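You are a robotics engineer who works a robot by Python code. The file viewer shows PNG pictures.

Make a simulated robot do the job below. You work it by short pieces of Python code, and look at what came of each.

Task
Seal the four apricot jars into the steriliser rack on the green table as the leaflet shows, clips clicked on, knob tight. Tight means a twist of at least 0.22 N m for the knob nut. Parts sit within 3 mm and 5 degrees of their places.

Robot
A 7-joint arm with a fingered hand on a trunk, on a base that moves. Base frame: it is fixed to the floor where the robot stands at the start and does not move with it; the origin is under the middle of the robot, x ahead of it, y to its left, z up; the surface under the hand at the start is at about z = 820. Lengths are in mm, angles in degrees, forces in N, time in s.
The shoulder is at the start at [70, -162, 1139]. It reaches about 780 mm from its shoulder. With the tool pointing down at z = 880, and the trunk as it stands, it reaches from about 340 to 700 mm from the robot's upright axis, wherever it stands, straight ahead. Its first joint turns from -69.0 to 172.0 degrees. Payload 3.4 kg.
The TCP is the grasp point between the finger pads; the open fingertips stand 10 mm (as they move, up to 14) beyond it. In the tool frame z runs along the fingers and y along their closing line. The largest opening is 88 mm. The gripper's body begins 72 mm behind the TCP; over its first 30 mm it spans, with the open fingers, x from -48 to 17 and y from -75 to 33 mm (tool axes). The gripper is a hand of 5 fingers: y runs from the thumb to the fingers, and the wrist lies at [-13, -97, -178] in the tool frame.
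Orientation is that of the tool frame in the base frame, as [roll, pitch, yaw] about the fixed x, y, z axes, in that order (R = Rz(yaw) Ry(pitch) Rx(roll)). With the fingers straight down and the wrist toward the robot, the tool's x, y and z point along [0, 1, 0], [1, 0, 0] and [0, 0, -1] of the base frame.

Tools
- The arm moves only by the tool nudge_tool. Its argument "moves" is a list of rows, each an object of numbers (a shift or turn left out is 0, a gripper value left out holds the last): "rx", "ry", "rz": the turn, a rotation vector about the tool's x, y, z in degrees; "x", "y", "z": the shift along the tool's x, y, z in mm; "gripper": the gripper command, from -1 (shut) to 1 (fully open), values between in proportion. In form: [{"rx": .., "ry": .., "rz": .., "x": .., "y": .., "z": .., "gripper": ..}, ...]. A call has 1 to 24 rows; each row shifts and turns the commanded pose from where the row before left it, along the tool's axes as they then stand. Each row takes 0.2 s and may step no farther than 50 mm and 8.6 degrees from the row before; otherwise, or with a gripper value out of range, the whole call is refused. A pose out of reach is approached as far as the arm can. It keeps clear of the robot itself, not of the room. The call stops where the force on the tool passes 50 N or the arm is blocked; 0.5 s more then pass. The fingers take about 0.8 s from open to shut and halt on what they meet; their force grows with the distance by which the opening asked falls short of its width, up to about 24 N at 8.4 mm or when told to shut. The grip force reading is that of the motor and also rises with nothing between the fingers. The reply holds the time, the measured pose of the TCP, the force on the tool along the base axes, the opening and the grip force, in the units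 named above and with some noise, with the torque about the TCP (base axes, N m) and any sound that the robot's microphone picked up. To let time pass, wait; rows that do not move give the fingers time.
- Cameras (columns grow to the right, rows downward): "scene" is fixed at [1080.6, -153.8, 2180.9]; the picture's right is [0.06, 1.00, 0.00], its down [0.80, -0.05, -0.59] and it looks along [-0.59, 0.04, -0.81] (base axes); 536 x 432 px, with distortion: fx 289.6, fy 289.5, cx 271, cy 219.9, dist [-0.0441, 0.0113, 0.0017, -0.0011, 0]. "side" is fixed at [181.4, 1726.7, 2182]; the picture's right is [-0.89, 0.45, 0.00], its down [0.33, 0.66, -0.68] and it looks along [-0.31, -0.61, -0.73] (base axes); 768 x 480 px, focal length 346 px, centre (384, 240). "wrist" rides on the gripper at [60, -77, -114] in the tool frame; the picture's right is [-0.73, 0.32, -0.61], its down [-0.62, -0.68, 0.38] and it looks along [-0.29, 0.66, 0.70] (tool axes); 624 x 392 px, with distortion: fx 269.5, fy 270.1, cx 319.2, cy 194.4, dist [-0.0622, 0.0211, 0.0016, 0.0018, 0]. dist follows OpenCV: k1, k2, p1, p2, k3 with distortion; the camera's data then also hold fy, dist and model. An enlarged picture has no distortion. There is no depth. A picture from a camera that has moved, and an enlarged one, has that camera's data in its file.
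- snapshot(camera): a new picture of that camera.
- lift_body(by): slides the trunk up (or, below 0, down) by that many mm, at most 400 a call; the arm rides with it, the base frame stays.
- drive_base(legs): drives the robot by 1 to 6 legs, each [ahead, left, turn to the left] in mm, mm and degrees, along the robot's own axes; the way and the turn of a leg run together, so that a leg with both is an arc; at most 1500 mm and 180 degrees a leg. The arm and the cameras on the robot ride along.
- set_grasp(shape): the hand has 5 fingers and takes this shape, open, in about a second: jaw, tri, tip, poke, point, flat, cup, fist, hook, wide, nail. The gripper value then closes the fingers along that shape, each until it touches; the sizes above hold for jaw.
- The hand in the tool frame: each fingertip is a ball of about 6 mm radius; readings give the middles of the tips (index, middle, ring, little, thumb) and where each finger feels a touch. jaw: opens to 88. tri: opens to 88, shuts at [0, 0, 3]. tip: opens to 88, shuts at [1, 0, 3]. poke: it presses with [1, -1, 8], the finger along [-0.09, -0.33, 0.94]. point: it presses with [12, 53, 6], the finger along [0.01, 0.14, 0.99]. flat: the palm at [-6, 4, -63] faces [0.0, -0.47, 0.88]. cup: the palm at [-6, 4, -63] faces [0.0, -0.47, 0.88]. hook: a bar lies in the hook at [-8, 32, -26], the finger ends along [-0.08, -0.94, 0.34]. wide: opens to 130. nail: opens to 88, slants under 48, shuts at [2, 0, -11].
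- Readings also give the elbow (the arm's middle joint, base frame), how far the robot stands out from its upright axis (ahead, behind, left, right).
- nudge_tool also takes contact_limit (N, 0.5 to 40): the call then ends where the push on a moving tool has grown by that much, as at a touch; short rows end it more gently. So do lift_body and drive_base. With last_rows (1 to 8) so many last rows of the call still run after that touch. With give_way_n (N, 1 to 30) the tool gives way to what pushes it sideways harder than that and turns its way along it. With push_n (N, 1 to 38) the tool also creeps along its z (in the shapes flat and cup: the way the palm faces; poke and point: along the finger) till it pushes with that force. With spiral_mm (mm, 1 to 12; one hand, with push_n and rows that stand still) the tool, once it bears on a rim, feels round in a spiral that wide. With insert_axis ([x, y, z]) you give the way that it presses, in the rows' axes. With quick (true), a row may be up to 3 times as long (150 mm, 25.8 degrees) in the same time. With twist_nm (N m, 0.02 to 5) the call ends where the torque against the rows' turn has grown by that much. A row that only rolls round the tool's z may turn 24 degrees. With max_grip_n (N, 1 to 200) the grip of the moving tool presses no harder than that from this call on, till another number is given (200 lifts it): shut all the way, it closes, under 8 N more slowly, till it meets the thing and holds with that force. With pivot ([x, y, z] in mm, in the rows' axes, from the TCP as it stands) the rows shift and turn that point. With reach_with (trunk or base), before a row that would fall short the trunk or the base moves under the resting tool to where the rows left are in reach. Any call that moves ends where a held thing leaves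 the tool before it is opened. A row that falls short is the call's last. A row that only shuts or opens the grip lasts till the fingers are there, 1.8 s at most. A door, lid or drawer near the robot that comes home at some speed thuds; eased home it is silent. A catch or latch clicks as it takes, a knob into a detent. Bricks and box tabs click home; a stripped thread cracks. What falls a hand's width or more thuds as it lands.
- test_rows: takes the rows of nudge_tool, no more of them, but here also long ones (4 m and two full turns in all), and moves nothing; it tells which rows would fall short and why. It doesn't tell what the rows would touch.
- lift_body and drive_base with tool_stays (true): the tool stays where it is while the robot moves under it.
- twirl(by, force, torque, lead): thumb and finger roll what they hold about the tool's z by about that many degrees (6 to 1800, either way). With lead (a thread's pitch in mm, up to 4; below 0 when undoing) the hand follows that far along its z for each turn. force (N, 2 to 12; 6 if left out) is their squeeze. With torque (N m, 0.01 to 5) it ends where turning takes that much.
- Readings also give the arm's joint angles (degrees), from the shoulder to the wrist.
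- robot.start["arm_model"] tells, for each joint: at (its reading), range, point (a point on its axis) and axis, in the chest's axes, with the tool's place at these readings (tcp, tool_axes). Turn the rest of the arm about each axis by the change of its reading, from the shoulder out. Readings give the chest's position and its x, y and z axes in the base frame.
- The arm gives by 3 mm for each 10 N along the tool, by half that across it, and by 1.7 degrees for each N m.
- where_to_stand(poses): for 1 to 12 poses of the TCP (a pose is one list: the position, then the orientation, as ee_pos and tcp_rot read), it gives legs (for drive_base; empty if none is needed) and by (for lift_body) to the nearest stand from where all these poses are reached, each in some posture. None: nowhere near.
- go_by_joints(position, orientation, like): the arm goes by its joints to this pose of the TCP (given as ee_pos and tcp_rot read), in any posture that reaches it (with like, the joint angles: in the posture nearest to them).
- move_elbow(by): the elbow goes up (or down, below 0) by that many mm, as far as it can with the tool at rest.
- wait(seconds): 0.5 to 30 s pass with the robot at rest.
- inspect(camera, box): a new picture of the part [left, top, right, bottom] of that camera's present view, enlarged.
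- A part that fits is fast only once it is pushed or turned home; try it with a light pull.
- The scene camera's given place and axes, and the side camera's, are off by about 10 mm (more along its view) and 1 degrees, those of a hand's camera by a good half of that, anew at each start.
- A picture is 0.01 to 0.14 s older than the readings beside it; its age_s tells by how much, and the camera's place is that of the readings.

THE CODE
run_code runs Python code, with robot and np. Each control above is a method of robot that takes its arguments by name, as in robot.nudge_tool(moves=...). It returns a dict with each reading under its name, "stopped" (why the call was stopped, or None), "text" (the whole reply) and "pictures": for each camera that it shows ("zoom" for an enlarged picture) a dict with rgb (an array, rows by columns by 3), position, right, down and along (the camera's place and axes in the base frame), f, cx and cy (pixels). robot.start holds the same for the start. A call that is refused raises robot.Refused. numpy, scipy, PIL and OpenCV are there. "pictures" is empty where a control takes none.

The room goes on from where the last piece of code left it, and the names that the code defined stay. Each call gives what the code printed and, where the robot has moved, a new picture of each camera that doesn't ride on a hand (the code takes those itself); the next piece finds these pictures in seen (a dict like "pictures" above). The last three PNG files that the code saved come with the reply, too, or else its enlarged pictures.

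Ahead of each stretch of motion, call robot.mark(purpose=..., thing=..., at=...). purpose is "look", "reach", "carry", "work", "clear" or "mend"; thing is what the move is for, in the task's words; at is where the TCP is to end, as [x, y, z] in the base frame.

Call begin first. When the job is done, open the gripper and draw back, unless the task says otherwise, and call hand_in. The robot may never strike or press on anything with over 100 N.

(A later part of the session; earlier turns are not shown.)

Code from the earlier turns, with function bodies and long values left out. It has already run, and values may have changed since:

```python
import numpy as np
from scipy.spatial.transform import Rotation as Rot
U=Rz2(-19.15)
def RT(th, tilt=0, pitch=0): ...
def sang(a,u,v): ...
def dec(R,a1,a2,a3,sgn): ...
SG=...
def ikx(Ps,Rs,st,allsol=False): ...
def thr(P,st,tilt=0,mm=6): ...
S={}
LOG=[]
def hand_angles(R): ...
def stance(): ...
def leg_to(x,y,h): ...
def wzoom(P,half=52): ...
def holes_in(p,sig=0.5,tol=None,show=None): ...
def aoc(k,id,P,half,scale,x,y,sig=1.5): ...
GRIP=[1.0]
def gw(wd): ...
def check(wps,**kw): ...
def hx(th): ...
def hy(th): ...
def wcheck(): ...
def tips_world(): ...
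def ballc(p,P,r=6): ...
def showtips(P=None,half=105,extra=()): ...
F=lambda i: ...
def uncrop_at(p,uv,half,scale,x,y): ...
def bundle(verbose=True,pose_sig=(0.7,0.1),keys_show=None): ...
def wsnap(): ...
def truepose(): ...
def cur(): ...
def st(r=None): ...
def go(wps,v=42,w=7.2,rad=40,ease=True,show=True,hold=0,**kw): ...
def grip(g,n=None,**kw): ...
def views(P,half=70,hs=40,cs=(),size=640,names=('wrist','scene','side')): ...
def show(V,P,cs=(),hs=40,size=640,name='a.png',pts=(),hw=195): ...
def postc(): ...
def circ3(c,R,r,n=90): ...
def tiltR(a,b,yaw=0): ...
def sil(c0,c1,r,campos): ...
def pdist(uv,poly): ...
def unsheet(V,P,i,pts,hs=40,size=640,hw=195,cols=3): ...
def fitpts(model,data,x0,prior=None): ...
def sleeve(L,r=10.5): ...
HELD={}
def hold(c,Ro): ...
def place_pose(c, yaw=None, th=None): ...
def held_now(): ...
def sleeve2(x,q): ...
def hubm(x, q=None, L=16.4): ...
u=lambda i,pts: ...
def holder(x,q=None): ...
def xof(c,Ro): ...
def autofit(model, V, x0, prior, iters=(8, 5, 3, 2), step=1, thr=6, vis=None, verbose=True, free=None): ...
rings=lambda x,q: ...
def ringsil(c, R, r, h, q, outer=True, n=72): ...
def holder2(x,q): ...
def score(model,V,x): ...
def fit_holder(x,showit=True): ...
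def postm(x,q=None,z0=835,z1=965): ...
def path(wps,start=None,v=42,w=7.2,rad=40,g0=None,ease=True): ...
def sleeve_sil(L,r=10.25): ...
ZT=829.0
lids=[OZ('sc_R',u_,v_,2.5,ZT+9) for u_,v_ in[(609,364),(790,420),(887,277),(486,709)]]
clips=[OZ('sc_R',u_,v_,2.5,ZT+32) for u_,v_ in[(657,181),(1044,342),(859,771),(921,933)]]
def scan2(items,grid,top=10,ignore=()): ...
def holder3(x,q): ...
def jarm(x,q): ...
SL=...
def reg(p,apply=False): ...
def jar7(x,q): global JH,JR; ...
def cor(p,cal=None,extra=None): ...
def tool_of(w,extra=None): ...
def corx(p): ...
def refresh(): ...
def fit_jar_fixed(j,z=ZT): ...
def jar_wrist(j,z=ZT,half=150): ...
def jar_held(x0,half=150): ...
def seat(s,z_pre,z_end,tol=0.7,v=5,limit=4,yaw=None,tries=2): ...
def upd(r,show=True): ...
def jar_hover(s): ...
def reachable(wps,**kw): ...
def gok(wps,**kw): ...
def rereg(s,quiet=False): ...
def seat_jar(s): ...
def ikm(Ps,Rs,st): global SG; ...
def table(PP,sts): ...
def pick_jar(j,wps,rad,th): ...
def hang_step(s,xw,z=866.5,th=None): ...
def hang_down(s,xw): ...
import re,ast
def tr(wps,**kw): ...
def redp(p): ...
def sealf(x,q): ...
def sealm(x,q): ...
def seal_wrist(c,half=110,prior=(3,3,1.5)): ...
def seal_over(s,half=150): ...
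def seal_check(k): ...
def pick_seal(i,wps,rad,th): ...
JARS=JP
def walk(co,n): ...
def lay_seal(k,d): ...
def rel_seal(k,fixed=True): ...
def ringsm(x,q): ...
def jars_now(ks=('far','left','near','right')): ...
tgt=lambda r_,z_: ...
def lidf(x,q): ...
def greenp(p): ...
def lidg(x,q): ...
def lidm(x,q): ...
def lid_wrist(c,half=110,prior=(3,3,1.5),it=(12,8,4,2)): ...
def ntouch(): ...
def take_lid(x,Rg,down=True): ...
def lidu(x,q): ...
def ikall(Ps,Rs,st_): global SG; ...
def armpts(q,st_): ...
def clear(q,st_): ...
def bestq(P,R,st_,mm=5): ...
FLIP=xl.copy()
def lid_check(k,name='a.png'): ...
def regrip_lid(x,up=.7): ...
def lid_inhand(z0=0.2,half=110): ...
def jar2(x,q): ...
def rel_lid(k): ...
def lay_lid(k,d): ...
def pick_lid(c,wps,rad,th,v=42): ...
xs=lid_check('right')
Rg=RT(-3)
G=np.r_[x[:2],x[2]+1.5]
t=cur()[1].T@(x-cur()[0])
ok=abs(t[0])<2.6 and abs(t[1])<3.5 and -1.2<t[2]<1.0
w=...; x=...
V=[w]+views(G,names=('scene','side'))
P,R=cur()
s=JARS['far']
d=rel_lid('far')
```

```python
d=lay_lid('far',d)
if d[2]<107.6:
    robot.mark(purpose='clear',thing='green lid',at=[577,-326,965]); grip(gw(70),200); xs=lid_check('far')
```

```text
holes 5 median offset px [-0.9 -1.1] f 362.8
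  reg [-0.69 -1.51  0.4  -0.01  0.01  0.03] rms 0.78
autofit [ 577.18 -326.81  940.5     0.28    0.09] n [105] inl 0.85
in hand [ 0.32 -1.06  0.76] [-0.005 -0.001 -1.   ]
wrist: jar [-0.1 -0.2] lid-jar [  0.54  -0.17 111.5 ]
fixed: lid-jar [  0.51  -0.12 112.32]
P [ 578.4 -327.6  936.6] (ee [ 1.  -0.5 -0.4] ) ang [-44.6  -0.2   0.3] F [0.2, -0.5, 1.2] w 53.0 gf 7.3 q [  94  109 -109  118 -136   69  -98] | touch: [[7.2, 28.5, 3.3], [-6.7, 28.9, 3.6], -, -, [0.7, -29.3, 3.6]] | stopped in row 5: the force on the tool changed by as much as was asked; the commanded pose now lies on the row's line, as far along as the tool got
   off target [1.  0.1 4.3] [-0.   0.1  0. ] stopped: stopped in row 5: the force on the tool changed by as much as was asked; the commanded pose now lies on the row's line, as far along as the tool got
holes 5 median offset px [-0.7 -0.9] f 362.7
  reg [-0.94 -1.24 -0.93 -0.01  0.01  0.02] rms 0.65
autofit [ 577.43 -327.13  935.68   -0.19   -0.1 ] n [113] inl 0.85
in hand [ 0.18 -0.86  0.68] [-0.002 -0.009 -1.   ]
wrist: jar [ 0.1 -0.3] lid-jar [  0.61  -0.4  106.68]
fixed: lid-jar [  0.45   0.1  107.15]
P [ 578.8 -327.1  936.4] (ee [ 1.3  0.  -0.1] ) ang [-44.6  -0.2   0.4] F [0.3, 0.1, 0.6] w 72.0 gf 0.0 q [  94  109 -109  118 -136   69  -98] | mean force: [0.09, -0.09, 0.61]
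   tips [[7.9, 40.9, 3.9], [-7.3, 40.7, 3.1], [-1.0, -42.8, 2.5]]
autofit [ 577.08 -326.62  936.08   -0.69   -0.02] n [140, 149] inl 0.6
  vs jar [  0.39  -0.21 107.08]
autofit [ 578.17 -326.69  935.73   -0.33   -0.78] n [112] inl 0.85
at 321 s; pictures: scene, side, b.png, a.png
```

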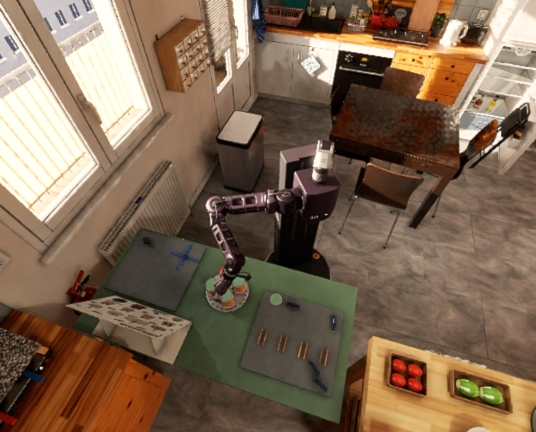

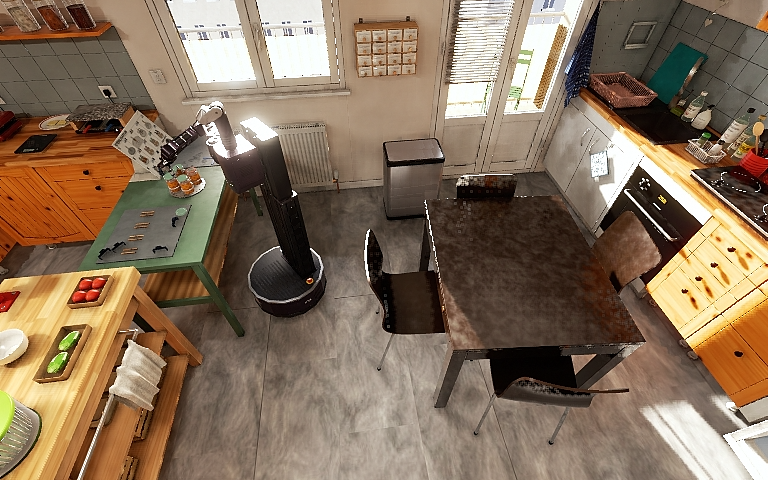

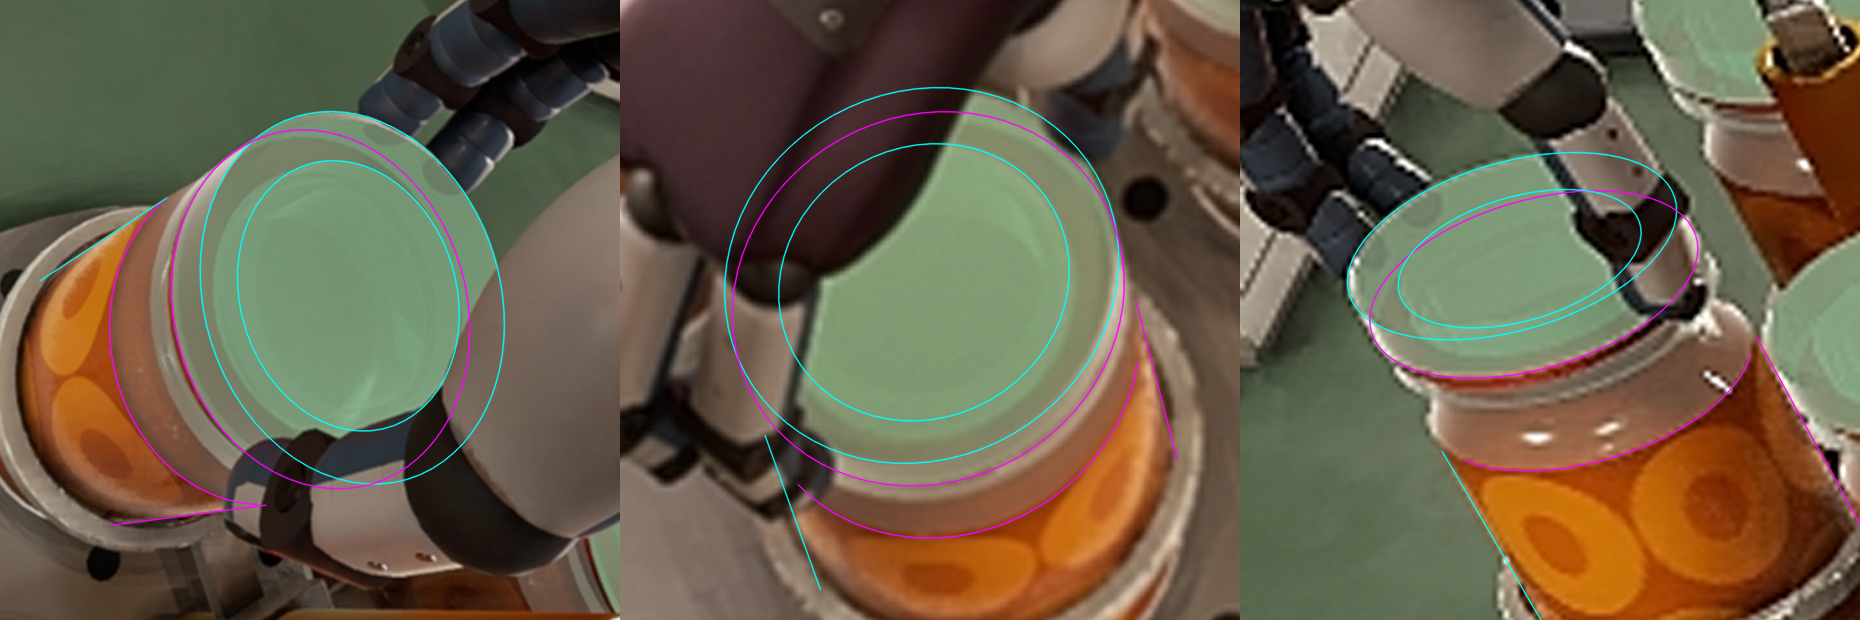

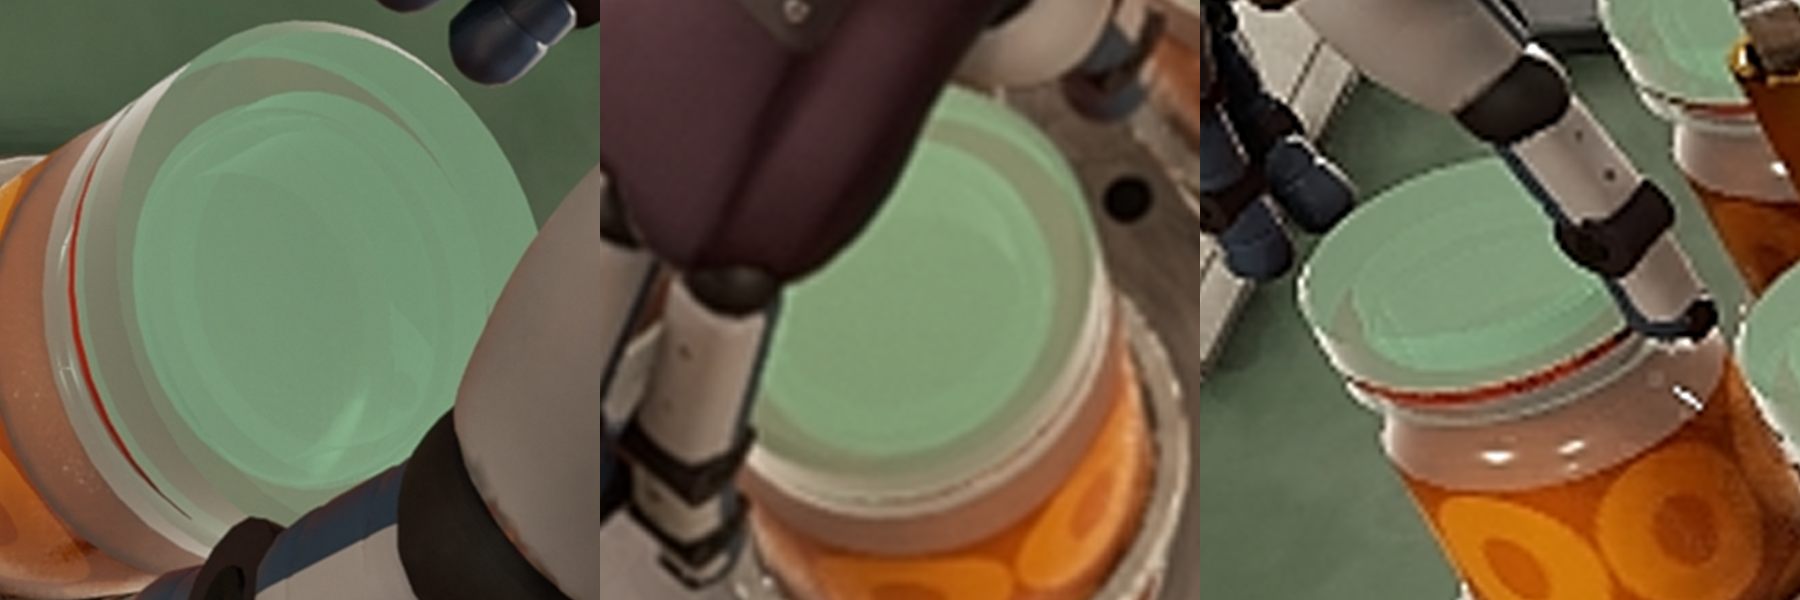

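```python
def fam(Ps,Rs,st_):
    global SG
    s0=SG; q1,m1=ikx(Ps,Rs,st_,True); SG=(-s0[0],s0[1]); q2,m2=ikx(Ps,Rs,st_,True); SG=s0
    q=np.concatenate([q1,q2],1); m=np.concatenate([m1,m2],1)
    m=np.where((q[...,2]<-40)&(q[...,0]>45)&(q[...,4]+q[...,6]<-60)&(q[...,5]>8),m,-99); b=m.argmax(1); i=np.arange(len(Ps)); return q[i,b],m[i,b]
LP=np.r_[FLIP[:2],838]; ths=np.arange(-30,91,10); Rp=[RT(t,-45) for t in ths]; res=[]
import time,itertools; t0=time.time()
for u_,v_,h_,cz in itertools.product((0,50,100),(0,135,220,300,380),(-15,0,15,30,45),(1050,1120,1193)):
    st_=(*(U@[u_,v_]),h_,cz); q,m=fam([LP]*len(ths),Rp,st_); b=m.argmax(); res.append((m[b],u_,v_,h_,cz,ths[b],q[b].round(0)))
res.sort(key=lambda a:-a[0]); print(time.time()-t0)
for r_ in res[:25]: print(round(r_[0]),r_[1:])
print('v=135,h=15:'); [print(round(r_[0]),r_[1:]) for r_ in res if r_[2]==135 and r_[3]==15]
print('v=300:'); [print(round(r_[0]),r_[1:]) for r_ in res if r_[2]==300 and r_[3] in(15,30) and r_[1]>=50]
```

```text
3.5053374767303467
19 (0, 0, -15, 1050, np.int64(40), array([ 107.,    5., -127.,   99., -145.,   57., -125.]))
17 (50, 0, -15, 1050, np.int64(40), array([ 111.,    3., -130.,  110., -146.,   63., -114.]))
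17 (0, 0, -15, 1120, np.int64(30), array([  96.,   -1., -130.,   89., -147.,   64., -117.]))
17 (0, 380, 45, 1120, np.int64(-30), array([  45.,  119., -110.,  108., -147.,   64.,  -90.]))
15 (0, 380, 45, 1050, np.int64(-30), array([  46.,  130., -100.,  114., -141.,   66., -103.]))
15 (0, 0, 0, 1050, np.int64(40), array([ 109.,   24., -132.,  111., -149.,   64., -120.]))
14 (0, 0, -15, 1193, np.int64(20), array([  84.,   -8., -133.,   73., -146.,   67., -113.]))
13 (0, 380, 45, 1193, np.int64(-30), array([  45.,  105., -121.,   99., -151.,   60.,  -76.]))
13 (0, 380, -15, 1050, np.int64(0), array([ 110.,   54., -134.,  111., -151.,   67., -128.]))
13 (100, 0, -15, 1050, np.int64(40), array([ 118.,   -4., -134.,  119., -144.,   67., -101.]))
13 (0, 135, -15, 1050, np.int64(20), array([ 110.,   18., -133.,  109., -144.,   68., -115.]))
12 (0, 300, -15, 1050, np.int64(10), array([ 110.,   45., -134.,  115., -152.,   67., -125.]))
12 (50, 380, 45, 1050, np.int64(-30), array([  45.,  135., -104.,  125., -147.,   68.,  -96.]))
12 (0, 220, -15, 1050, np.int64(20), array([ 111.,   35., -135.,  116., -152.,   64., -121.]))
11 (0, 135, -15, 1120, np.int64(20), array([ 100.,   16., -136.,  104., -152.,   68., -110.]))
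11 (50, 0, -15, 1120, np.int64(30), array([ 102.,   -6., -135.,  100., -145.,   70., -105.]))
11 (0, 0, 0, 1120, np.int64(30), array([ 100.,   16., -135.,  102., -149.,   70., -109.]))
11 (50, 135, -15, 1050, np.int64(30), array([ 113.,   23., -135.,  124., -153.,   69., -113.]))
10 (50, 380, 45, 1120, np.int64(-30), array([  46.,  122., -115.,  119., -154.,   68.,  -83.]))
10 (50, 0, 0, 1050, np.int64(40), array([ 114.,   19., -137.,  121., -149.,   70., -109.]))
10 (50, 0, -15, 1193, np.int64(30), array([  88.,   -6., -137.,   91., -154.,   70., -106.]))
10 (0, 380, -15, 1120, np.int64(-10), array([ 100.,   45., -136.,  102., -152.,   71., -113.]))
10 (0, 0, 15, 1050, np.int64(40), array([ 111.,   47., -136.,  122., -153.,   71., -122.]))
10 (0, 220, -15, 1120, np.int64(10), array([ 100.,   26., -137.,  107., -153.,   71., -109.]))
9 (0, 300, 45, 1050, np.int64(-10), array([  55.,  131., -100.,  127., -155.,   70., -111.]))
v=135,h=15:
5 (0, 135, 15, 1050, np.int64(50), array([  89.,   89., -108.,  131., -159.,   52., -159.]))
4 (50, 135, 15, 1050, np.int64(60), array([  94.,   97., -114.,  140., -160.,   45., -167.]))
1 (0, 135, 15, 1120, np.int64(20), array([ 106.,   59., -146.,  124., -163.,   79., -108.]))
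0 (0, 135, 15, 1193, np.int64(10), array([  93.,   46., -146.,  110., -158.,   81.,  -92.]))
-1 (100, 135, 15, 1050, np.int64(80), array([  51.,  106.,  -81.,  142., -163.,   19., -173.]))
-4 (50, 135, 15, 1193, np.int64(-30), array([  96.,   27., -151.,   98., -112.,   85.,  -70.]))
-6 (100, 135, 15, 1193, np.int64(-30), array([  96.,   24., -152.,  108., -110.,   87.,  -59.]))
-7 (50, 135, 15, 1120, np.int64(-30), array([ 109.,   29., -154.,  108., -107.,   87.,  -73.]))
-7 (100, 135, 15, 1120, np.int64(80), array([ 102.,  103., -139.,  135., -171.,   19., -179.]))
v=300:
5 (50, 300, 15, 1050, np.int64(30), array([  98.,  119., -115.,  139., -159.,   52., -166.]))
5 (50, 300, 30, 1050, np.int64(30), array([  89.,  142., -110.,  138., -159.,   41., -167.]))
0 (100, 300, 15, 1050, np.int64(50), array([  74.,  130., -106.,  140., -164.,   20., -170.]))
-3 (100, 300, 30, 1050, np.int64(30), array([  84.,  150., -114.,  144., -167.,   38., -162.]))
-3 (50, 300, 15, 1120, np.int64(50), array([  95.,  120., -127.,  125., -167.,   19., -175.]))
-4 (50, 300, 30, 1120, np.int64(40), array([  96.,  143., -126.,  128., -168.,   25., -174.]))
-6 (50, 300, 15, 1193, np.int64(-10), array([  95.,   71., -153.,  119., -163.,   87.,  -88.]))
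-6 (50, 300, 30, 1193, np.int64(-10), array([  56.,   95., -116.,  122., -170.,   85.,  -90.]))
-7 (100, 300, 30, 1120, np.int64(40), array([  95.,  153., -128.,  135., -171.,   24., -177.]))
-7 (100, 300, 15, 1120, np.int64(50), array([  95.,  130., -130.,  133., -169.,   20., -179.]))
-11 (100, 300, 30, 1193, np.int64(-10), array([  45.,   94., -113.,  130., -174.,   92.,  -82.]))
-12 (100, 300, 15, 1193, np.int64(-30), array([  98.,   59., -158.,  121., -140.,   93.,  -67.]))
at 321 s; pictures: none, as the robot has not moved
```

```python
names=['c0','c1','c2','c3','far','left','near','right','farH','leftH','nearH','rightH']
Ps=[np.r_[clips[i][:2],859] for i in range(4)]+[np.r_[SL[k],946] for k in('far','left','near','right')]+[np.r_[SL[k],985] for k in('far','left','near','right')]
Rs=[RT(t) for t in (-17,-100,-56,-41)]+[RT(-83.5)]*8
res=[]; t0=time.time()
for u_,v_,h_,cz in itertools.product((40,70,100),(240,280,320,360,400),(10,20,30,40,50),(1150,1193,1240,1290)):
    m=ikm(Ps,Rs,(*(U@[u_,v_]),h_,cz))[2]; res.append((m,u_,v_,h_,cz))
print(time.time()-t0); print(' '*22,names)
for idx,nm in (([0,1,2,3],'all'),([0,2,3],'no c1'),([2,3],'c2,c3'),([0,1],'c0,c1'),([0,1,2],'c0,c1,c2'),([1,2,3],'c1,c2,c3')):
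    print(nm)
    for r_ in sorted(res,key=lambda a:-a[0][idx+list(range(4,12))].min())[:4]: print('  ',r_[1:],r_[0].round(0))
```

```text
4.269747495651245
                       ['c0', 'c1', 'c2', 'c3', 'far', 'left', 'near', 'right', 'farH', 'leftH', 'nearH', 'rightH']
all
   (100, 360, 30, 1240) [ 6.  3. 25.  2. 32. 21. 17. 15. 27. 14. 17. 20.]
   (100, 360, 20, 1193) [10.  2. 20.  1. 32. 20. 19. 31. 29. 15. 14. 29.]
   (100, 360, 40, 1240) [ 1.  1. 27.  9. 19. 14.  8.  1. 21. 11.  9.  6.]
   (100, 320, 30, 1193) [ 9.  1. 18.  7. 24. 12. 12. 25. 19.  7.  6. 20.]
no c1
   (100, 400, 20, 1150) [14. -2. 17. 13. 30. 16. 17. 12. 28. 12. 13. 12.]
   (100, 360, 20, 1150) [10. -0. 16.  8. 28. 15. 14. 29. 25. 12.  9. 26.]
   (100, 360, 30, 1193) [10. -1. 19. 12. 26. 13. 15. 20. 21.  8. 10. 23.]
   (100, 400, 20, 1193) [15.  0. 21.  6. 35. 21. 22.  9. 31. 16. 17. 12.]
c2,c3
   (100, 400, 20, 1150) [14. -2. 17. 13. 30. 16. 17. 12. 28. 12. 13. 12.]
   (100, 360, 20, 1150) [10. -0. 16.  8. 28. 15. 14. 29. 25. 12.  9. 26.]
   (100, 360, 30, 1193) [10. -1. 19. 12. 26. 13. 15. 20. 21.  8. 10. 23.]
   (100, 400, 20, 1193) [15.  0. 21.  6. 35. 21. 22.  9. 31. 16. 17. 12.]
c0,c1
   (40, 320, 30, 1240) [  5.   4. -10. -40.  33.  26.  26.  10.  34.  21.  20.  15.]
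   (40, 280, 40, 1240) [  7.   4.  -7. -37.  29.  21.  16.  18.  27.  15.  15.  23.]
   (40, 320, 10, 1240) [  4.   4. -35. -66.  21.  20.  36.  22.  15.  16.  31.  26.]
   (70, 320, 30, 1240) [  5.   4.   9. -22.  34.  23.  23.  23.  29.  17.  17.  28.]
c0,c1,c2
   (70, 320, 30, 1240) [  5.   4.   9. -22.  34.  23.  23.  23.  29.  17.  17.  28.]
   (100, 400, 20, 1240) [ 6.  3. 26. -4. 33. 27. 26.  4. 35. 22. 24.  9.]
   (100, 360, 10, 1193) [  5.   3.  18. -13.  24.  26.  26.  37.  20.  23.  22.  33.]
   (70, 280, 40, 1240) [  3.   4.  11. -19.  28.  18.  14.  19.  23.  11.  12.  21.]
c1,c2,c3
   (100, 320, 40, 1240) [ 0.  2. 25.  5. 21. 16.  9. 15. 21.  9. 11. 16.]
   (100, 360, 30, 1240) [ 6.  3. 25.  2. 32. 21. 17. 15. 27. 14. 17. 20.]
   (100, 360, 20, 1193) [10.  2. 20.  1. 32. 20. 19. 31. 29. 15. 14. 29.]
   (100, 280, 50, 1240) [-4.  1. 26.  4. 14. 10.  2.  8. 16.  4.  3.  9.]
at 321 s; pictures: none, as the robot has not moved
```

```python
res=[]
for u_,v_,h_,cz in itertools.product((40,100),(300,360,420,480),(-20,-5,10,22),(1170,1240,1300,1360)):
    q,_,m=ikm(Ps,Rs,(*(U@[u_,v_]),h_,cz)); res.append((m,u_,v_,h_,cz,q[1]))
for r_ in sorted(res,key=lambda a:-a[0][1])[:8]: print('  ',r_[1:5],r_[0].round(0),r_[5].round(0))
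print('with v=360/420,h=22,u=100')
for r_ in res:
    if r_[1]==100 and r_[2] in(360,420) and r_[3]==22: print('  ',r_[1:5],r_[0].round(0),r_[5].round(0))
stG=(*(U@[100,380]),22,1170); ths=np.arange(-120,91,15)
for tl in (-20,-10,10,20): print('c1 tilt',tl,ikm([Ps[1]]*2,[RT(-100,tl),RT(80,tl)],stG)[2].round(0))
for nm,Pq,tls in (('at lid',LP,range(-50,41,10)),('(680,-80)',np.r_[680,-80,860],range(40,81,10)),('(660,60)',np.r_[660,60,860],range(40,81,10))):
    print(nm.ljust(10),*['%4d'%t for t in ths])
    for tl in tls:
        m=fam([Pq]*len(ths),[RT(t,tl) for t in ths],stG)[1]; print('  %4d    '%tl,*['%4d'%v if v>0 else '   .' for v in m])
```

```text
(40, 480, 22, 1360) [ -4.  16. -42. -69. -55.  -9. -41. -84. -46.   1. -32. -76.] [  67.   49. -131.   70. -107.   65.  -19.]
   (40, 420, 22, 1360) [ -1.  14. -43. -70. -29.  14. -10. -54. -19.  23.   0. -45.] [  69.   40. -132.   65. -100.   67.  -18.]
   (40, 480, 10, 1360) [-13.  14. -53. -80. -50.  -2. -31. -76. -41.   9. -21. -67.] [  69.   33. -132.   61. -104.   67.  -24.]
   (100, 480, 22, 1360) [ -0.  13.  -9. -34. -32.  12. -24. -64. -22.  18. -14. -55.] [  68.   52. -132.   86. -114.   68.   -4.]
   (40, 360, 22, 1360) [ -5.  12. -48. -75.  -5.  22.  16. -26.   6.  34.  18. -17.] [  69.   30. -134.   55.  -92.   69.  -21.]
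   (100, 420, 22, 1360) [ -4.  12. -10. -36.  -3.  13.   9. -32.   7.  19.  17. -23.] [  71.   42. -135.   81. -106.   69.   -3.]
   (40, 420, 10, 1360) [ -8.  12. -56. -83. -25.  24.  -1. -47. -15.  35.   9. -38.] [  69.   23. -134.   53.  -97.   69.  -25.]
   (100, 480, 10, 1360) [ -6.  12. -19. -45. -24.  17. -12. -54. -26.  32.  -2. -45.] [  72.   36. -135.   79. -110.   69.   -8.]
with v=360/420,h=22,u=100
   (100, 360, 22, 1170) [12. -0. 18.  8. 28. 15. 15. 30. 25. 11. 10. 26.] [ 108.   42. -146.  105.  -88.   81.   -2.]
   (100, 360, 22, 1240) [ 3.  4. 24. -6. 37. 25. 25. 23. 32. 19. 19. 28.] [  95.   39. -143.   97.  -93.   76.   -1.]
   (100, 360, 22, 1300) [ -3.   8.   6. -22.  34.  25.  18.  12.  40.  28.  25.  20.] [  83.   37. -139.   87.  -97.   73.   -2.]
   (100, 360, 22, 1360) [ -8.  11. -14. -42.  11.  14.  12.  -3.  29.  21.  16.   8.] [  72.   32. -135.   74.  -98.   70.   -5.]
   (100, 420, 22, 1170) [18. -2. 20. 14. 30. 17. 21. -2. 29. 13. 16. -1.] [ 111.   53. -149.  112.  -97.   83.   -3.]
   (100, 420, 22, 1240) [ 9.  2. 27. -0. 23. 27. 22. -8. 27. 21. 26. -4.] [  96.   50. -145.  104. -102.   78.   -1.]
   (100, 420, 22, 1300) [  1.   8.  11. -16.  12.  24.  18. -19.  19.  31.  21. -12.] [  83.   47. -139.   94. -105.   73.   -1.]
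   (100, 420, 22, 1360) [ -4.  12. -10. -36.  -3.  13.   9. -32.   7.  19.  17. -23.] [  71.   42. -135.   81. -106.   69.   -3.]
c1 tilt -20 [ -3. -50.]
c1 tilt -10 [ -1. -99.]
c1 tilt 10 [ -2. -99.]
c1 tilt 20 [ -3. -99.]
at lid     -120 -105  -90  -75  -60  -45  -30  -15    0   15   30   45   60   75   90
   -50        .    .    .    .    .    .    .    .    .    .    .    .    .    .    .
   -40        .    .    .    .    .    .    .    .    .    .    .    .    .    .    .
   -30        .    .    .    .    .    0    2    .    0    5    4    .    .    .    .
   -20        .    .    .    .    4   11    2    5    9   13    .    .    .    .    .
   -10        .    .    1    8   14    8   10   12   16    5    .    .    .    .    .
     0        .    2    8   16   10   11   13   16   20    .    .    .    .    .    .
    10        0    5   13    7    8   10   14   18    .    .    .    .    .    .    .
    20        0    7    2    1    5    9   15    .    .    .    .    .    .    .    .
    30        .    2    .    .    1    7    2    .    .    .    .    .    .    .    .
    40        .    .    .    .    .    1    .    .    .    .    .    .    .    .    .
(680,-80)  -120 -105  -90  -75  -60  -45  -30  -15    0   15   30   45   60   75   90
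    40        .    .    .    .    9   15    9    .    .    .    .    .    .    .    .
    50        .    .    .    .    5   12    .    .    .    .    .    .    .    .    .
    60        .    .    .    .    1    3    .    .    .    .    .    .    .    .    .
    70        .    .    .    .    .    .    .    .    .    .    .    .    .    .    .
    80        .    .    .    .    .    .    .    .    .    .    .    .    .    .    .
(660,60)   -120 -105  -90  -75  -60  -45  -30  -15    0   15   30   45   60   75   90
    40        .    .    .    .    .    1    7   11    .    .    .    .    .    .    .
    50        .    .    .    .    .    0    6    4    .    .    .    .    .    .    .
    60        .    .    .    .    .    .    3    .    .    .    .    .    .    .    .
    70        .    .    .    .    .    .    .    .    .    .    .    .    .    .    .
    80        .    .    .    .    .    .    .    .    .    .    .    .    .    .    .
at 321 s; pictures: none, as the robot has not moved
```

```python
ths=np.arange(-90,61,10); spots=[(600,-130),(680,-80),(690,-10),(660,60),(680,110)]
for u_,v_,h_,cz in [(100,380,22,1100),(100,380,22,1040),(40,380,22,1100),(40,380,22,1040),(0,380,22,1100),(-40,380,22,1100),(0,380,0,1100),(0,380,40,1100),(0,300,22,1100),(0,135,15,1100),(-60,135,15,1100),(-60,135,0,1100)]:
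    st_=(*(U@[u_,v_]),h_,cz); o=[]
    for tl in (-30,-40,-50):
        q,m=fam([LP]*len(ths),[RT(t,tl) for t in ths],st_); b=m.argmax(); o.append('%d: th%d m%d'%(tl,ths[b],m[b]))
    for tl in (55,65):
        bb=(-99,)
        for sp in spots:
            q,m=fam([np.r_[sp,860]]*len(ths),[RT(t,tl) for t in ths],st_); b=m.argmax(); bb=max(bb,(m[b],sp,ths[b]))
        o.append('%d: %s th%d m%d'%(tl,bb[1],bb[2],bb[0]))
    print((u_,v_,h_,cz),' | '.join(o))
for t in LOG:
    d=dict(l.split(': ',1) for l in t.split('\n') if ': ' in l)
    if d.get('shape')=='tip': print(d['gripper_width'],d['grasp_force'],d['fingertips'])
```

```text
(100, 380, 22, 1100) -30: th30 m9 | -40: th20 m1 | -50: th40 m-7 | 55: (690, -10) th-40 m16 | 65: (680, 110) th-20 m2
(100, 380, 22, 1040) -30: th10 m7 | -40: th20 m3 | -50: th20 m0 | 55: (690, -10) th-40 m16 | 65: (680, 110) th-20 m-3
(40, 380, 22, 1100) -30: th10 m16 | -40: th20 m6 | -50: th-10 m-3 | 55: (660, 60) th-30 m15 | 65: (660, 60) th-30 m0
(40, 380, 22, 1040) -30: th-20 m16 | -40: th10 m13 | -50: th20 m2 | 55: (660, 60) th-30 m14 | 65: (680, 110) th-20 m0
(0, 380, 22, 1100) -30: th10 m18 | -40: th-20 m8 | -50: th-10 m0 | 55: (600, -130) th-60 m15 | 65: (660, 60) th-30 m0
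(-40, 380, 22, 1100) -30: th10 m21 | -40: th-20 m11 | -50: th-10 m3 | 55: (600, -130) th-60 m13 | 65: (680, -80) th-60 m0
(0, 380, 0, 1100) -30: th10 m18 | -40: th-10 m9 | -50: th-10 m1 | 55: (690, -10) th-40 m17 | 65: (690, -10) th-90 m-5
(0, 380, 40, 1100) -30: th-40 m23 | -40: th-30 m17 | -50: th-20 m7 | 55: (680, 110) th-30 m11 | 65: (680, 110) th-30 m1
(0, 300, 22, 1100) -30: th20 m16 | -40: th30 m6 | -50: th0 m-3 | 55: (600, -130) th-50 m17 | 65: (680, -80) th-40 m0
(0, 135, 15, 1100) -30: th40 m14 | -40: th20 m5 | -50: th20 m-3 | 55: (660, 60) th0 m15 | 65: (680, 110) th-60 m0
(-60, 135, 15, 1100) -30: th40 m19 | -40: th50 m9 | -50: th20 m3 | 55: (680, -80) th-30 m14 | 65: (690, -10) th-80 m5
(-60, 135, 0, 1100) -30: th40 m22 | -40: th20 m14 | -50: th20 m9 | 55: (600, -130) th-30 m15 | 65: (680, 110) th-70 m11
85.9 0.0 [[0.2, 47.2, 1.5], [-7.0, -3.8, -38.2], [-20.6, -4.8, -46.3], [-30.9, -7.1, -52.1], [0.1, -50.0, 1.4]]
41.2 0.0 [[-0.3, 26.1, 3.5], [-7.6, -2.6, -40.0], [-20.6, -5.6, -46.9], [-30.9, -7.1, -52.1], [0.0, -28.6, 2.9]]
34.2 0.0 [[-0.4, 20.8, 3.0], [-7.6, -2.6, -40.0], [-21.0, -5.5, -46.2], [-30.9, -7.1, -52.1], [0.0, -28.6, 2.9]]
0.0 1.4 [[1.5, 4.7, 3.8], [-7.1, -2.8, -38.8], [-21.2, -6.5, -46.3], [-30.7, -7.2, -51.5], [0.2, -8.5, 2.7]]
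31.9 0.1 [[-0.6, 22.1, 3.1], [-7.1, -2.8, -38.8], [-21.2, -6.5, -46.3], [-30.7, -7.2, -51.5], [0.5, -22.6, 2.4]]
22.0 13.7 [[-0.1, 17.3, 3.6], [-7.1, -3.3, -42.0], [-20.9, -6.5, -49.7], [-29.3, -6.8, -52.5], [-0.3, -14.0, 1.7]]
21.3 13.7 [[-0.1, 17.3, 3.6], [-7.7, -1.7, -48.6], [-21.2, -5.0, -55.1], [-31.0, -4.4, -58.3], [-0.3, -14.0, 1.7]]
21.3 14.8 [[-0.1, 17.3, 3.6], [-7.7, -1.7, -48.6], [-21.2, -5.0, -55.1], [-31.0, -4.4, -58.3], [-0.3, -14.0, 1.7]]
21.7 14.0 [[2.6, 16.4, 2.7], [-7.7, -1.7, -48.6], [-21.0, -4.2, -55.2], [-31.0, -4.4, -58.3], [-1.1, -13.5, 1.1]]
21.7 14.4 [[2.0, 15.5, 3.2], [-7.7, -1.7, -48.6], [-21.0, -4.2, -55.2], [-31.0, -4.4, -58.3], [2.5, -13.9, 2.3]]
21.7 14.0 [[2.0, 15.5, 3.2], [-7.7, -1.7, -48.6], [-21.0, -4.2, -55.2], [-31.0, -4.4, -58.3], [2.5, -13.9, 2.3]]
21.7 13.8 [[2.0, 15.5, 3.2], [-7.7, -1.7, -48.6], [-21.0, -4.2, -55.2], [-31.0, -4.4, -58.3], [2.5, -13.9, 2.3]]
21.7 14.3 [[2.0, 15.5, 3.2], [-7.7, -1.7, -48.6], [-21.0, -4.2, -55.2], [-31.0, -4.4, -58.3], [2.5, -13.9, 2.3]]
21.7 13.9 [[2.0, 15.5, 3.2], [-7.7, -1.7, -48.6], [-21.0, -4.2, -55.2], [-31.0, -4.4, -58.3], [3.7, -14.5, 1.6]]
21.8 7.2 [[0.1, 17.3, 2.1], [-7.7, -1.7, -48.6], [-21.0, -4.2, -55.2], [-31.0, -4.4, -58.3], [1.6, -15.1, 1.7]]
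19.3 6.8 [[-0.2, 16.2, 3.0], [-7.7, -1.7, -48.6], [-21.0, -4.2, -55.2], [-31.0, -4.4, -58.3], [1.0, -14.7, 2.1]]
20.4 7.0 [[-0.2, 16.2, 3.0], [-7.7, -1.7, -48.6], [-21.0, -4.2, -55.2], [-31.0, -4.4, -58.3], [0.2, -16.5, 2.0]]
31.6 0.0 [[0.1, 21.3, 3.4], [-6.8, -3.3, -40.9], [-21.4, -4.6, -50.0], [-30.9, -5.9, -54.0], [0.1, -22.1, 2.6]]
31.7 0.0 [[0.1, 21.3, 3.4], [-7.1, -3.0, -40.2], [-21.4, -6.2, -45.8], [-31.2, -6.9, -51.6], [0.1, -22.1, 2.6]]
at 321 s; pictures: none, as the robot has not moved
```

```python
def vtest(wps,stv,start=None):
    # test a chain of poses as if the robot stood at stv (long rows from the present pose)
    x0,y0,h0,z0=stance(); D=Rot.from_euler('z',h0-stv[2],degrees=True).as_matrix(); P,R=start or cur(); rows=[]
    for Pw,Rw in wps:
        Pn=D@(np.array(Pw)-[stv[0],stv[1],stv[3]])+[x0,y0,z0]; Rn=D@Rw
        rows.append(dict(zip(('x','y','z','rx','ry','rz'),np.r_[R.T@(Pn-P),Rot.from_matrix(R.T@Rn).as_rotvec(degrees=True)].round(2).tolist()))); P,R=Pn,Rn
    return robot.test_rows(moves=rows)['text'].split('\n')[0]
def slerp(R0,R1,a): return R0@Rot.from_rotvec(Rot.from_matrix(R0.T@R1).as_rotvec()*a).as_matrix()
for cz in (1100,1130):
  stv=(*(U@[100,380]),22,cz)
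  for (t1,th1,t2,th2,sp) in ((-25,20,55,-42,(680,-60)),(-30,25,57,-42,(685,-50)),(-30,30,60,-42,(690,-40)),(-35,25,55,-45,(680,-60))):
    R1=RT(th1,t1); R2=RT(th2,t2); A=np.r_[LP[:2],885]; B=np.r_[sp,880]
    wps=[(np.r_[699,-43,965-(1193-cz)],RT(-38)),(np.r_[600,-95,900],slerp(RT(-38),R1,.75)),(A,R1),(LP,R1),(A,R1)]+[(A+(B-A)*a,slerp(R1,R2,a)) for a in (.25,.5,.75,1)]+[(B-[0,0,22],R2),(B+R2@[0,0,0]+np.r_[hx(RT(th2))[:2]*-15,-26] if False else B+np.r_[-15*RT(th2)[:2,0],-26],R2)]
    q,m=fam([w_[0] for w_ in wps],[w_[1] for w_ in wps],stv)
    print(cz,(t1,th1,t2,th2,sp),m.round(0),'clear',clear(q,stv).round(0)); print('    ',vtest(wps,stv)[:260])
print(q.round(0))
```

```text
1100 (-25, 20, 55, -42, (680, -60)) [24. 11.  7. 11.  7. 10.  3. 13. 14. 14. 13.] clear [77. 93. 80. 39. 80. 82. 79. 70. 52. 32. 28.]
     every row is in reach
1100 (-30, 25, 57, -42, (685, -50)) [24. 11.  6.  9.  6. 10.  1. 13. 14. 11. 12.] clear [77. 91. 78. 36. 78. 80. 76. 65. 43. 27. 26.]
     every row is in reach
1100 (-30, 30, 60, -42, (690, -40)) [ 24.  10.   5.   9.   5. -54. -55.  10.  12.   6.   7.] clear [ 77.  91.  79.  38.  79. -10.  26.  60.  34.  17.  21.]
     every row is in reach
1100 (-35, 25, 55, -45, (680, -60)) [24. 11.  5.  6.  5.  9. 12. 13. 13. 13. 11.] clear [77. 88. 74. 33. 74. 78. 77. 68. 49. 32. 28.]
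     every row is in reach
1130 (-25, 20, 55, -42, (680, -60)) [24. 14. 10. 11. 10. 13.  4. 13. 14. 13. 11.] clear [104.  93.  80.  39.  80.  82.  79.  70.  52.  32.  28.]
     every row is in reach
1130 (-30, 25, 57, -42, (685, -50)) [24. 13.  8.  9.  8. 12.  2. 12. 13. 12. 10.] clear [104.  91.  78.  36.  78.  80.  76.  65.  43.  27.  26.]
     every row is in reach
1130 (-30, 30, 60, -42, (690, -40)) [ 24.  13.   8.   8.   8. -49. -53.   7.  12.   7.   7.] clear [104.  91.  79.  38.  79.   4.  43.  60.  34.  17.  21.]
     every row is in reach
1130 (-35, 25, 55, -45, (680, -60)) [24. 12.  6.  4.  6. 11. 13. 14. 13. 12. 10.] clear [104.  88.  74.  33.  74.  78.  77.  68.  49.  32.  28.]
     every row is in reach
[[  47.  111.  -72.  119. -130.   57.  -88.]
 [  74.  135. -104.  130. -151.   34. -143.]
 [  76.  141. -112.  131. -158.   23. -159.]
 [  90.  141. -123.  127. -160.   25. -166.]
 [  76.  141. -112.  131. -158.   23. -159.]
 [  72.  136. -109.  124. -153.   14. -133.]
 [  79.  134. -112.  117. -130.    9. -132.]
 [  92.  133. -118.  112. -107.    9. -134.]
 [ 104.  134. -125.  109. -115.    8. -106.]
 [ 110.  135. -129.  107. -109.    9. -116.]
 [ 110.  137. -129.  105.  -89.    9. -137.]]
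at 321 s; pictures: scene, side
```

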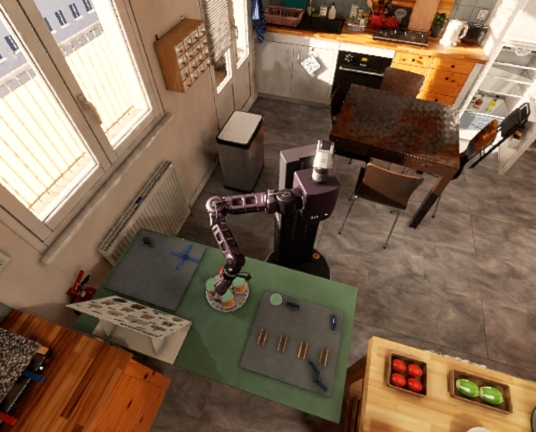

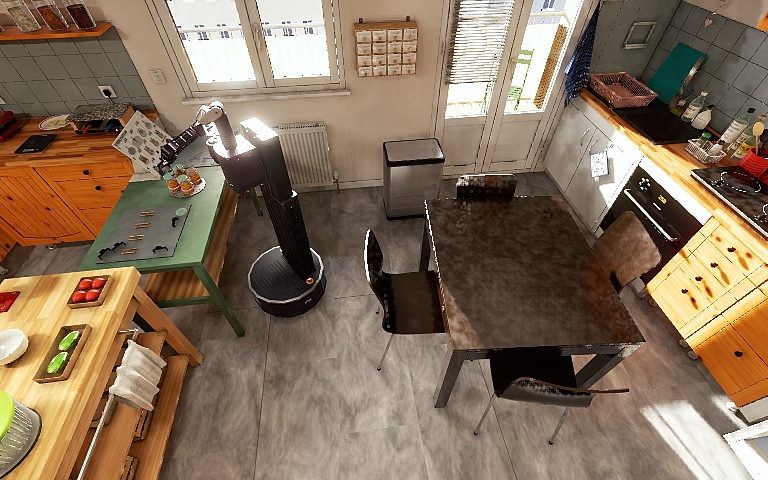

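```python
for u_,v_,h_,cz in ((100,380,22,1130),(100,380,22,1080),(100,380,30,1100),(70,380,30,1100)):
  stv=(*(U@[u_,v_]),h_,cz); print(u_,v_,h_,cz)
  for t1 in (-35,-40,-45,-50):
    o=[]
    for th1 in (-10,0,10,20,30,40):
        R1=RT(th1,t1); R2=RT(-42,62); A=np.r_[LP[:2],885]; B=np.r_[685,-50,880]
        wps=[(np.r_[699,-43,965-(1193-cz)],RT(-38)),(np.r_[600,-95,900],slerp(RT(-38),R1,.75)),(A,R1),(LP,R1),(A,R1)]+[(A+(B-A)*a,slerp(R1,R2,a)) for a in (.25,.5,.75,1)]+[(B-[0,0,22],R2),(B+np.r_[-15*RT(-42)[:2,0],-26],R2)]
        t=vtest(wps,stv); o.append('%d:%s'%(th1,'ok' if t.startswith('every') else re.sub(r'.*?row ([\d, ]+).*?joint ([\d, ]+).*?short by ([\d.]+) mm and ([\d.]+).*',r'r\1 j\2 \3mm \4deg',t)[:34]))
    print('  ',t1,' | '.join(o))
```

```text
100 380 22 1130
   -35 -10:r4  j5  29.0mm 0.0deg | 0:ok | 10:ok | 20:ok | 30:ok | 40:ok
   -40 -10:r3, 4, 5  j5  6.0mm 2.0deg | 0:r4  j2, 5  35.0mm 0.0deg | 10:r4  j2, 5, 7  13.0mm 0.0deg | 20:ok | 30:ok | 40:r4  j5, 7  8.0mm 0.0deg
   -45 -10:r3, 4, 5, 6  j5, 6  14.0mm 5.0deg | 0:r3, 4, 5  j5  22.0mm 9.0deg | 10:r3, 4  j2, 5, 7  4.0mm 2.0deg | 20:r4  j2, 5, 7  45.0mm 0.0deg | 30:r4  j2, 5, 7  46.0mm 0.0deg | 40:r3, 4  j5, 7  3.0mm 2.0deg
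   -50 -10:r3, 4, 5, 6  j5, 6  18.0mm 7.0deg | 0:r3, 4, 5, 6  j5  32.0mm 15.0deg | 10:r3, 4, 5, 6  j2, 5, 7  22.0mm 12.0 | 20:r3, 4, 5, 6  j2, 5, 7  16.0mm 8.0d | 30:r3, 4, 5  j2, 5, 7  12.0mm 7.0deg | 40:r3, 4, 5  j2, 5, 7  14.0mm 9.0deg
100 380 22 1080
   -35 -10:ok | 0:ok | 10:ok | 20:ok | 30:ok | 40:ok
   -40 -10:r4  j5  9.0mm 0.0deg | 0:ok | 10:ok | 20:ok | 30:ok | 40:ok
   -45 -10:r4  j4, 5, 6  26.0mm 1.0deg | 0:r3, 4, 5  j4, 5  6.0mm 2.0deg | 10:ok | 20:ok | 30:ok | 40:ok
   -50 -10:r3, 4, 5  j4, 5, 6  6.0mm 2.0deg | 0:r3, 4, 5  j4, 5  13.0mm 6.0deg | 10:r3, 4, 5  j4, 5  10.0mm 5.0deg | 20:r4  j2, 4, 5  44.0mm 0.0deg | 30:r3, 4, 5  j2, 5  7.0mm 3.0deg | 40:r3, 4, 5  j2, 5  11.0mm 7.0deg
100 380 30 1100
   -35 -10:r11  j2, 7  8.0mm 0.0deg | 0:ok | 10:r3, 4, 5, 6  j2, 5  7.0mm 3.0deg | 20:r3, 4, 5, 6  j2, 5  18.0mm 8.0deg | 30:r3, 4, 5, 6  j2, 5  28.0mm 16.0deg | 40:r3, 4, 5, 6  j2, 5  33.0mm 20.0deg
   -40 -10:r4  j2, 5  21.0mm 0.0deg | 0:r4  j2, 5  33.0mm 0.0deg | 10:r3, 4, 5, 6  j2, 5  10.0mm 4.0deg | 20:r3, 4, 5, 6  j2, 5  23.0mm 12.0deg | 30:r3, 4, 5, 6  j2, 5  33.0mm 19.0deg | 40:r2, 3, 4, 5, 6  j2, 5  6.0mm 3.0de
   -45 -10:r4  j4, 5, 6  49.0mm 1.0deg | 0:r3, 4, 5  j2, 5  5.0mm 2.0deg | 10:r3, 4, 5, 6  j2, 5  16.0mm 7.0deg | 20:r3, 4, 5, 6  j2, 5  27.0mm 14.0deg | 30:r2, 3, 4, 5, 6, 7  j2, 5  3.0mm 1. | 40:r2, 3, 4, 5, 6, 7  j2, 5  10.0mm 5
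   -50 -10:r3, 4, 5, 11  j5  14.0mm 6.0deg | 0:r3, 4, 5, 6  j2, 5  15.0mm 7.0deg | 10:r3, 4, 5, 6  j2, 5  22.0mm 11.0deg | 20:r3, 4, 5, 6, 7  j2, 5  31.0mm 17.0 | 30:r2, 3, 4, 5, 6, 7  j2, 5  7.0mm 3. | 40:r2, 3, 4, 5, 6, 7  j2, 5  15.0mm 8
70 380 30 1100
   -35 -10:ok | 0:ok | 10:ok | 20:ok | 30:ok | 40:ok
   -40 -10:r4  j5  12.0mm 0.0deg | 0:ok | 10:ok | 20:ok | 30:r3, 5  j2, 5  7.0mm 3.0deg | 40:r3, 5  j2, 5  7.0mm 4.0deg
   -45 -10:r4  j5  42.0mm 0.0deg | 0:r4  j2, 5  33.0mm 0.0deg | 10:r4  j2, 5  36.0mm 1.0deg | 20:r3, 4, 5  j2, 5  8.0mm 4.0deg | 30:r3, 4, 5, 6  j2, 5  16.0mm 9.0deg | 40:r3, 4, 5, 6  j2, 5  20.0mm 13.0deg
   -50 -10:r3, 4, 5  j5  7.0mm 3.0deg | 0:r3, 4, 5  j5  13.0mm 6.0deg | 10:r3, 4, 5  j2, 5  10.0mm 4.0deg | 20:r3, 4, 5, 6  j2, 5  16.0mm 8.0deg | 30:r3, 4, 5, 6  j2, 5  23.0mm 13.0deg | 40:r3, 4, 5, 6  j2, 5  29.0mm 18.0deg
at 321 s; pictures: scene, side
```

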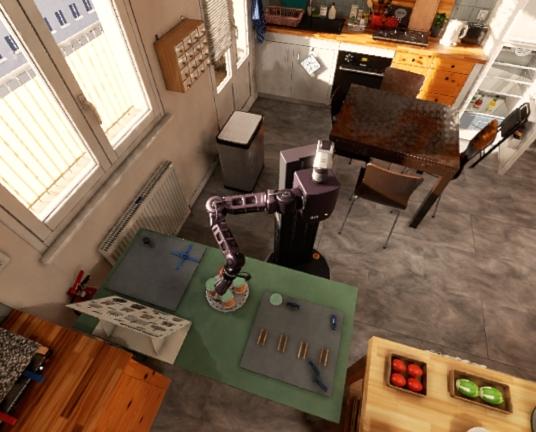

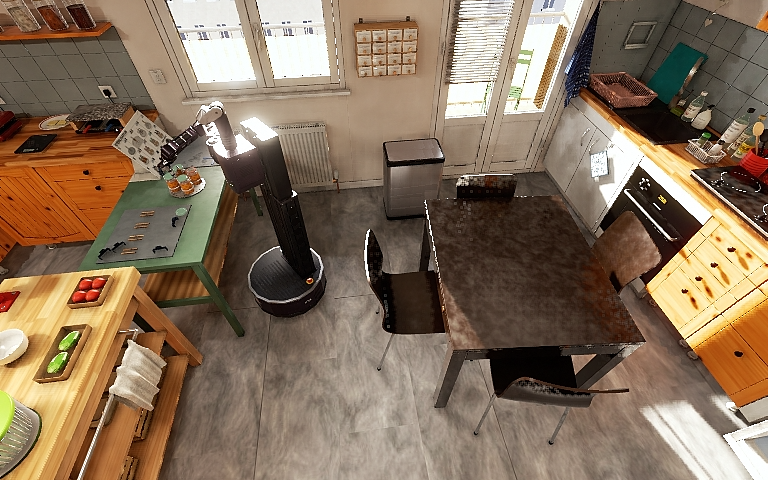

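```python
P,R=cur(); robot.mark(purpose='clear',thing='green lid',at=[590,-320,990])
gok([(P+[0,0,28],R),(P+[12,8,62],R)],v=30,rad=10)
robot.mark(purpose='mend',thing='green lid',at=[570,-95,838])
b=U@[97,380]; leg=leg_to(*b,21.5); print(leg)
upd(robot.drive_base(legs=[leg])); print(stance(),U.T@stance()[:2])
```

```text
reach: 6 rows, min margin 19.0 | every row is in reach
P [ 590.9 -319.8  998.3] (ee [ 0.6 -0.2  1.1] ) ang [-44.7  -0.2   0.3] F [-0.3, 0.5, -0.4] w 72.0 gf 0.1 q [  91  107  -93  119 -127   77 -103] | 
   off target [ 0.1 -0.7 -0.1] [-0.  -0.1 -0. ] stopped: None
[142.21898563652735, 198.6998686788546, 6.0]
P [704.9 -37.9 998.6] (ee [ 1.  -0.   0.2] ) ang [-38.7  -0.4   0.1] F [0.2, -0.4, 0.0] w 72.0 gf 0.1 q [  90  107  -94  119 -128   78 -103] | 
(216.5, 329.1, 21.2, 1192.3) [ 96.56078659 381.90977271]
at 325 s; pictures: scene, side
```

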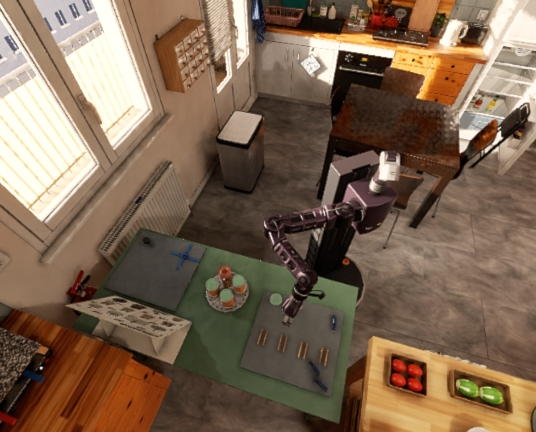

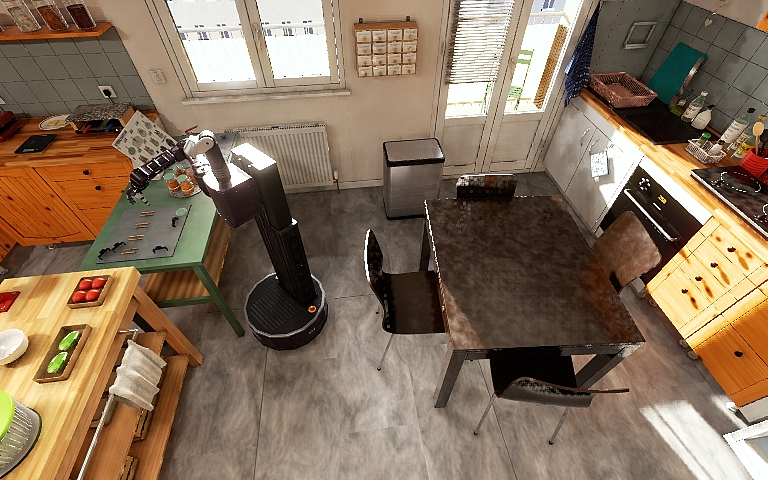

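```python
print(S['elbow'])
upd(robot.lift_body(by=-112)); upd(robot.set_grasp(shape='tip')); GRIP[0]=1.0; print(stance(),S['elbow'],S['fingertips'])
for t1,th1 in ((-42,22),(-44,25),(-45,20),(-47,22),(-47,30)):
    R1=RT(th1,t1); R2=RT(-42,63); A=np.r_[LP[:2],880]; B=np.r_[685,-50,880]
    wps=[(np.r_[610,-100,895],slerp(cur()[1],R1,.75)),(A,R1),(LP-[0,0,4],R1),(A,R1)]+[(A+(B-A)*a,slerp(R1,R2,a)) for a in (.25,.5,.75,1)]+[(B-[0,0,22],R2),(B+np.r_[-15*RT(-42)[:2,0],-26],R2)]
    print(t1,th1,vtest(wps,stance())[:200])
```

```text
[387.7, -105.4, 1192.8]
P [704.6 -38.4 887.2] (ee [ 1.4 -0.1 -0.2] ) ang [-38.7  -0.4   0.1] F [0.4, 0.2, 0.4] w 72.0 gf 0.1 q [  90  107  -93  119 -128   78 -103] | 
P [704.3 -38.9 887.1] (ee [ 1.2 -0.6 -0.1] ) ang [-38.7  -0.4   0.1] F [-0.1, -0.1, 0.2] w 80.9 gf 0.0 q [  90  107  -93  119 -128   77 -103] | 
(216.5, 329.1, 21.2, 1081.0) [387.3, -101.8, 1076.0] [[0.1, 47.9, 2.4], [-8.3, -2.7, -38.1], [-20.8, -5.8, -46.5], [-30.4, -7.1, -51.7], [-0.3, -49.8, 1.2]]
-42 22 every row is in reach
-44 25 every row is in reach
-45 20 every row is in reach
-47 22 would fall short: row 3 (row 3: joint 2, 5, 7 at its end (1 is at the shoulder); short by 13.0 mm and 0.0 degrees; another posture of the arm reaches the last pose; with reach_with the robot looks for
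-47 30 would fall short: row 3 (row 3: joint 2, 5, 7 at its end (1 is at the shoulder); short by 13.0 mm and 1.0 degrees; another posture of the arm reaches the last pose; with reach_with the robot looks for
at 329 s; pictures: scene, side
```

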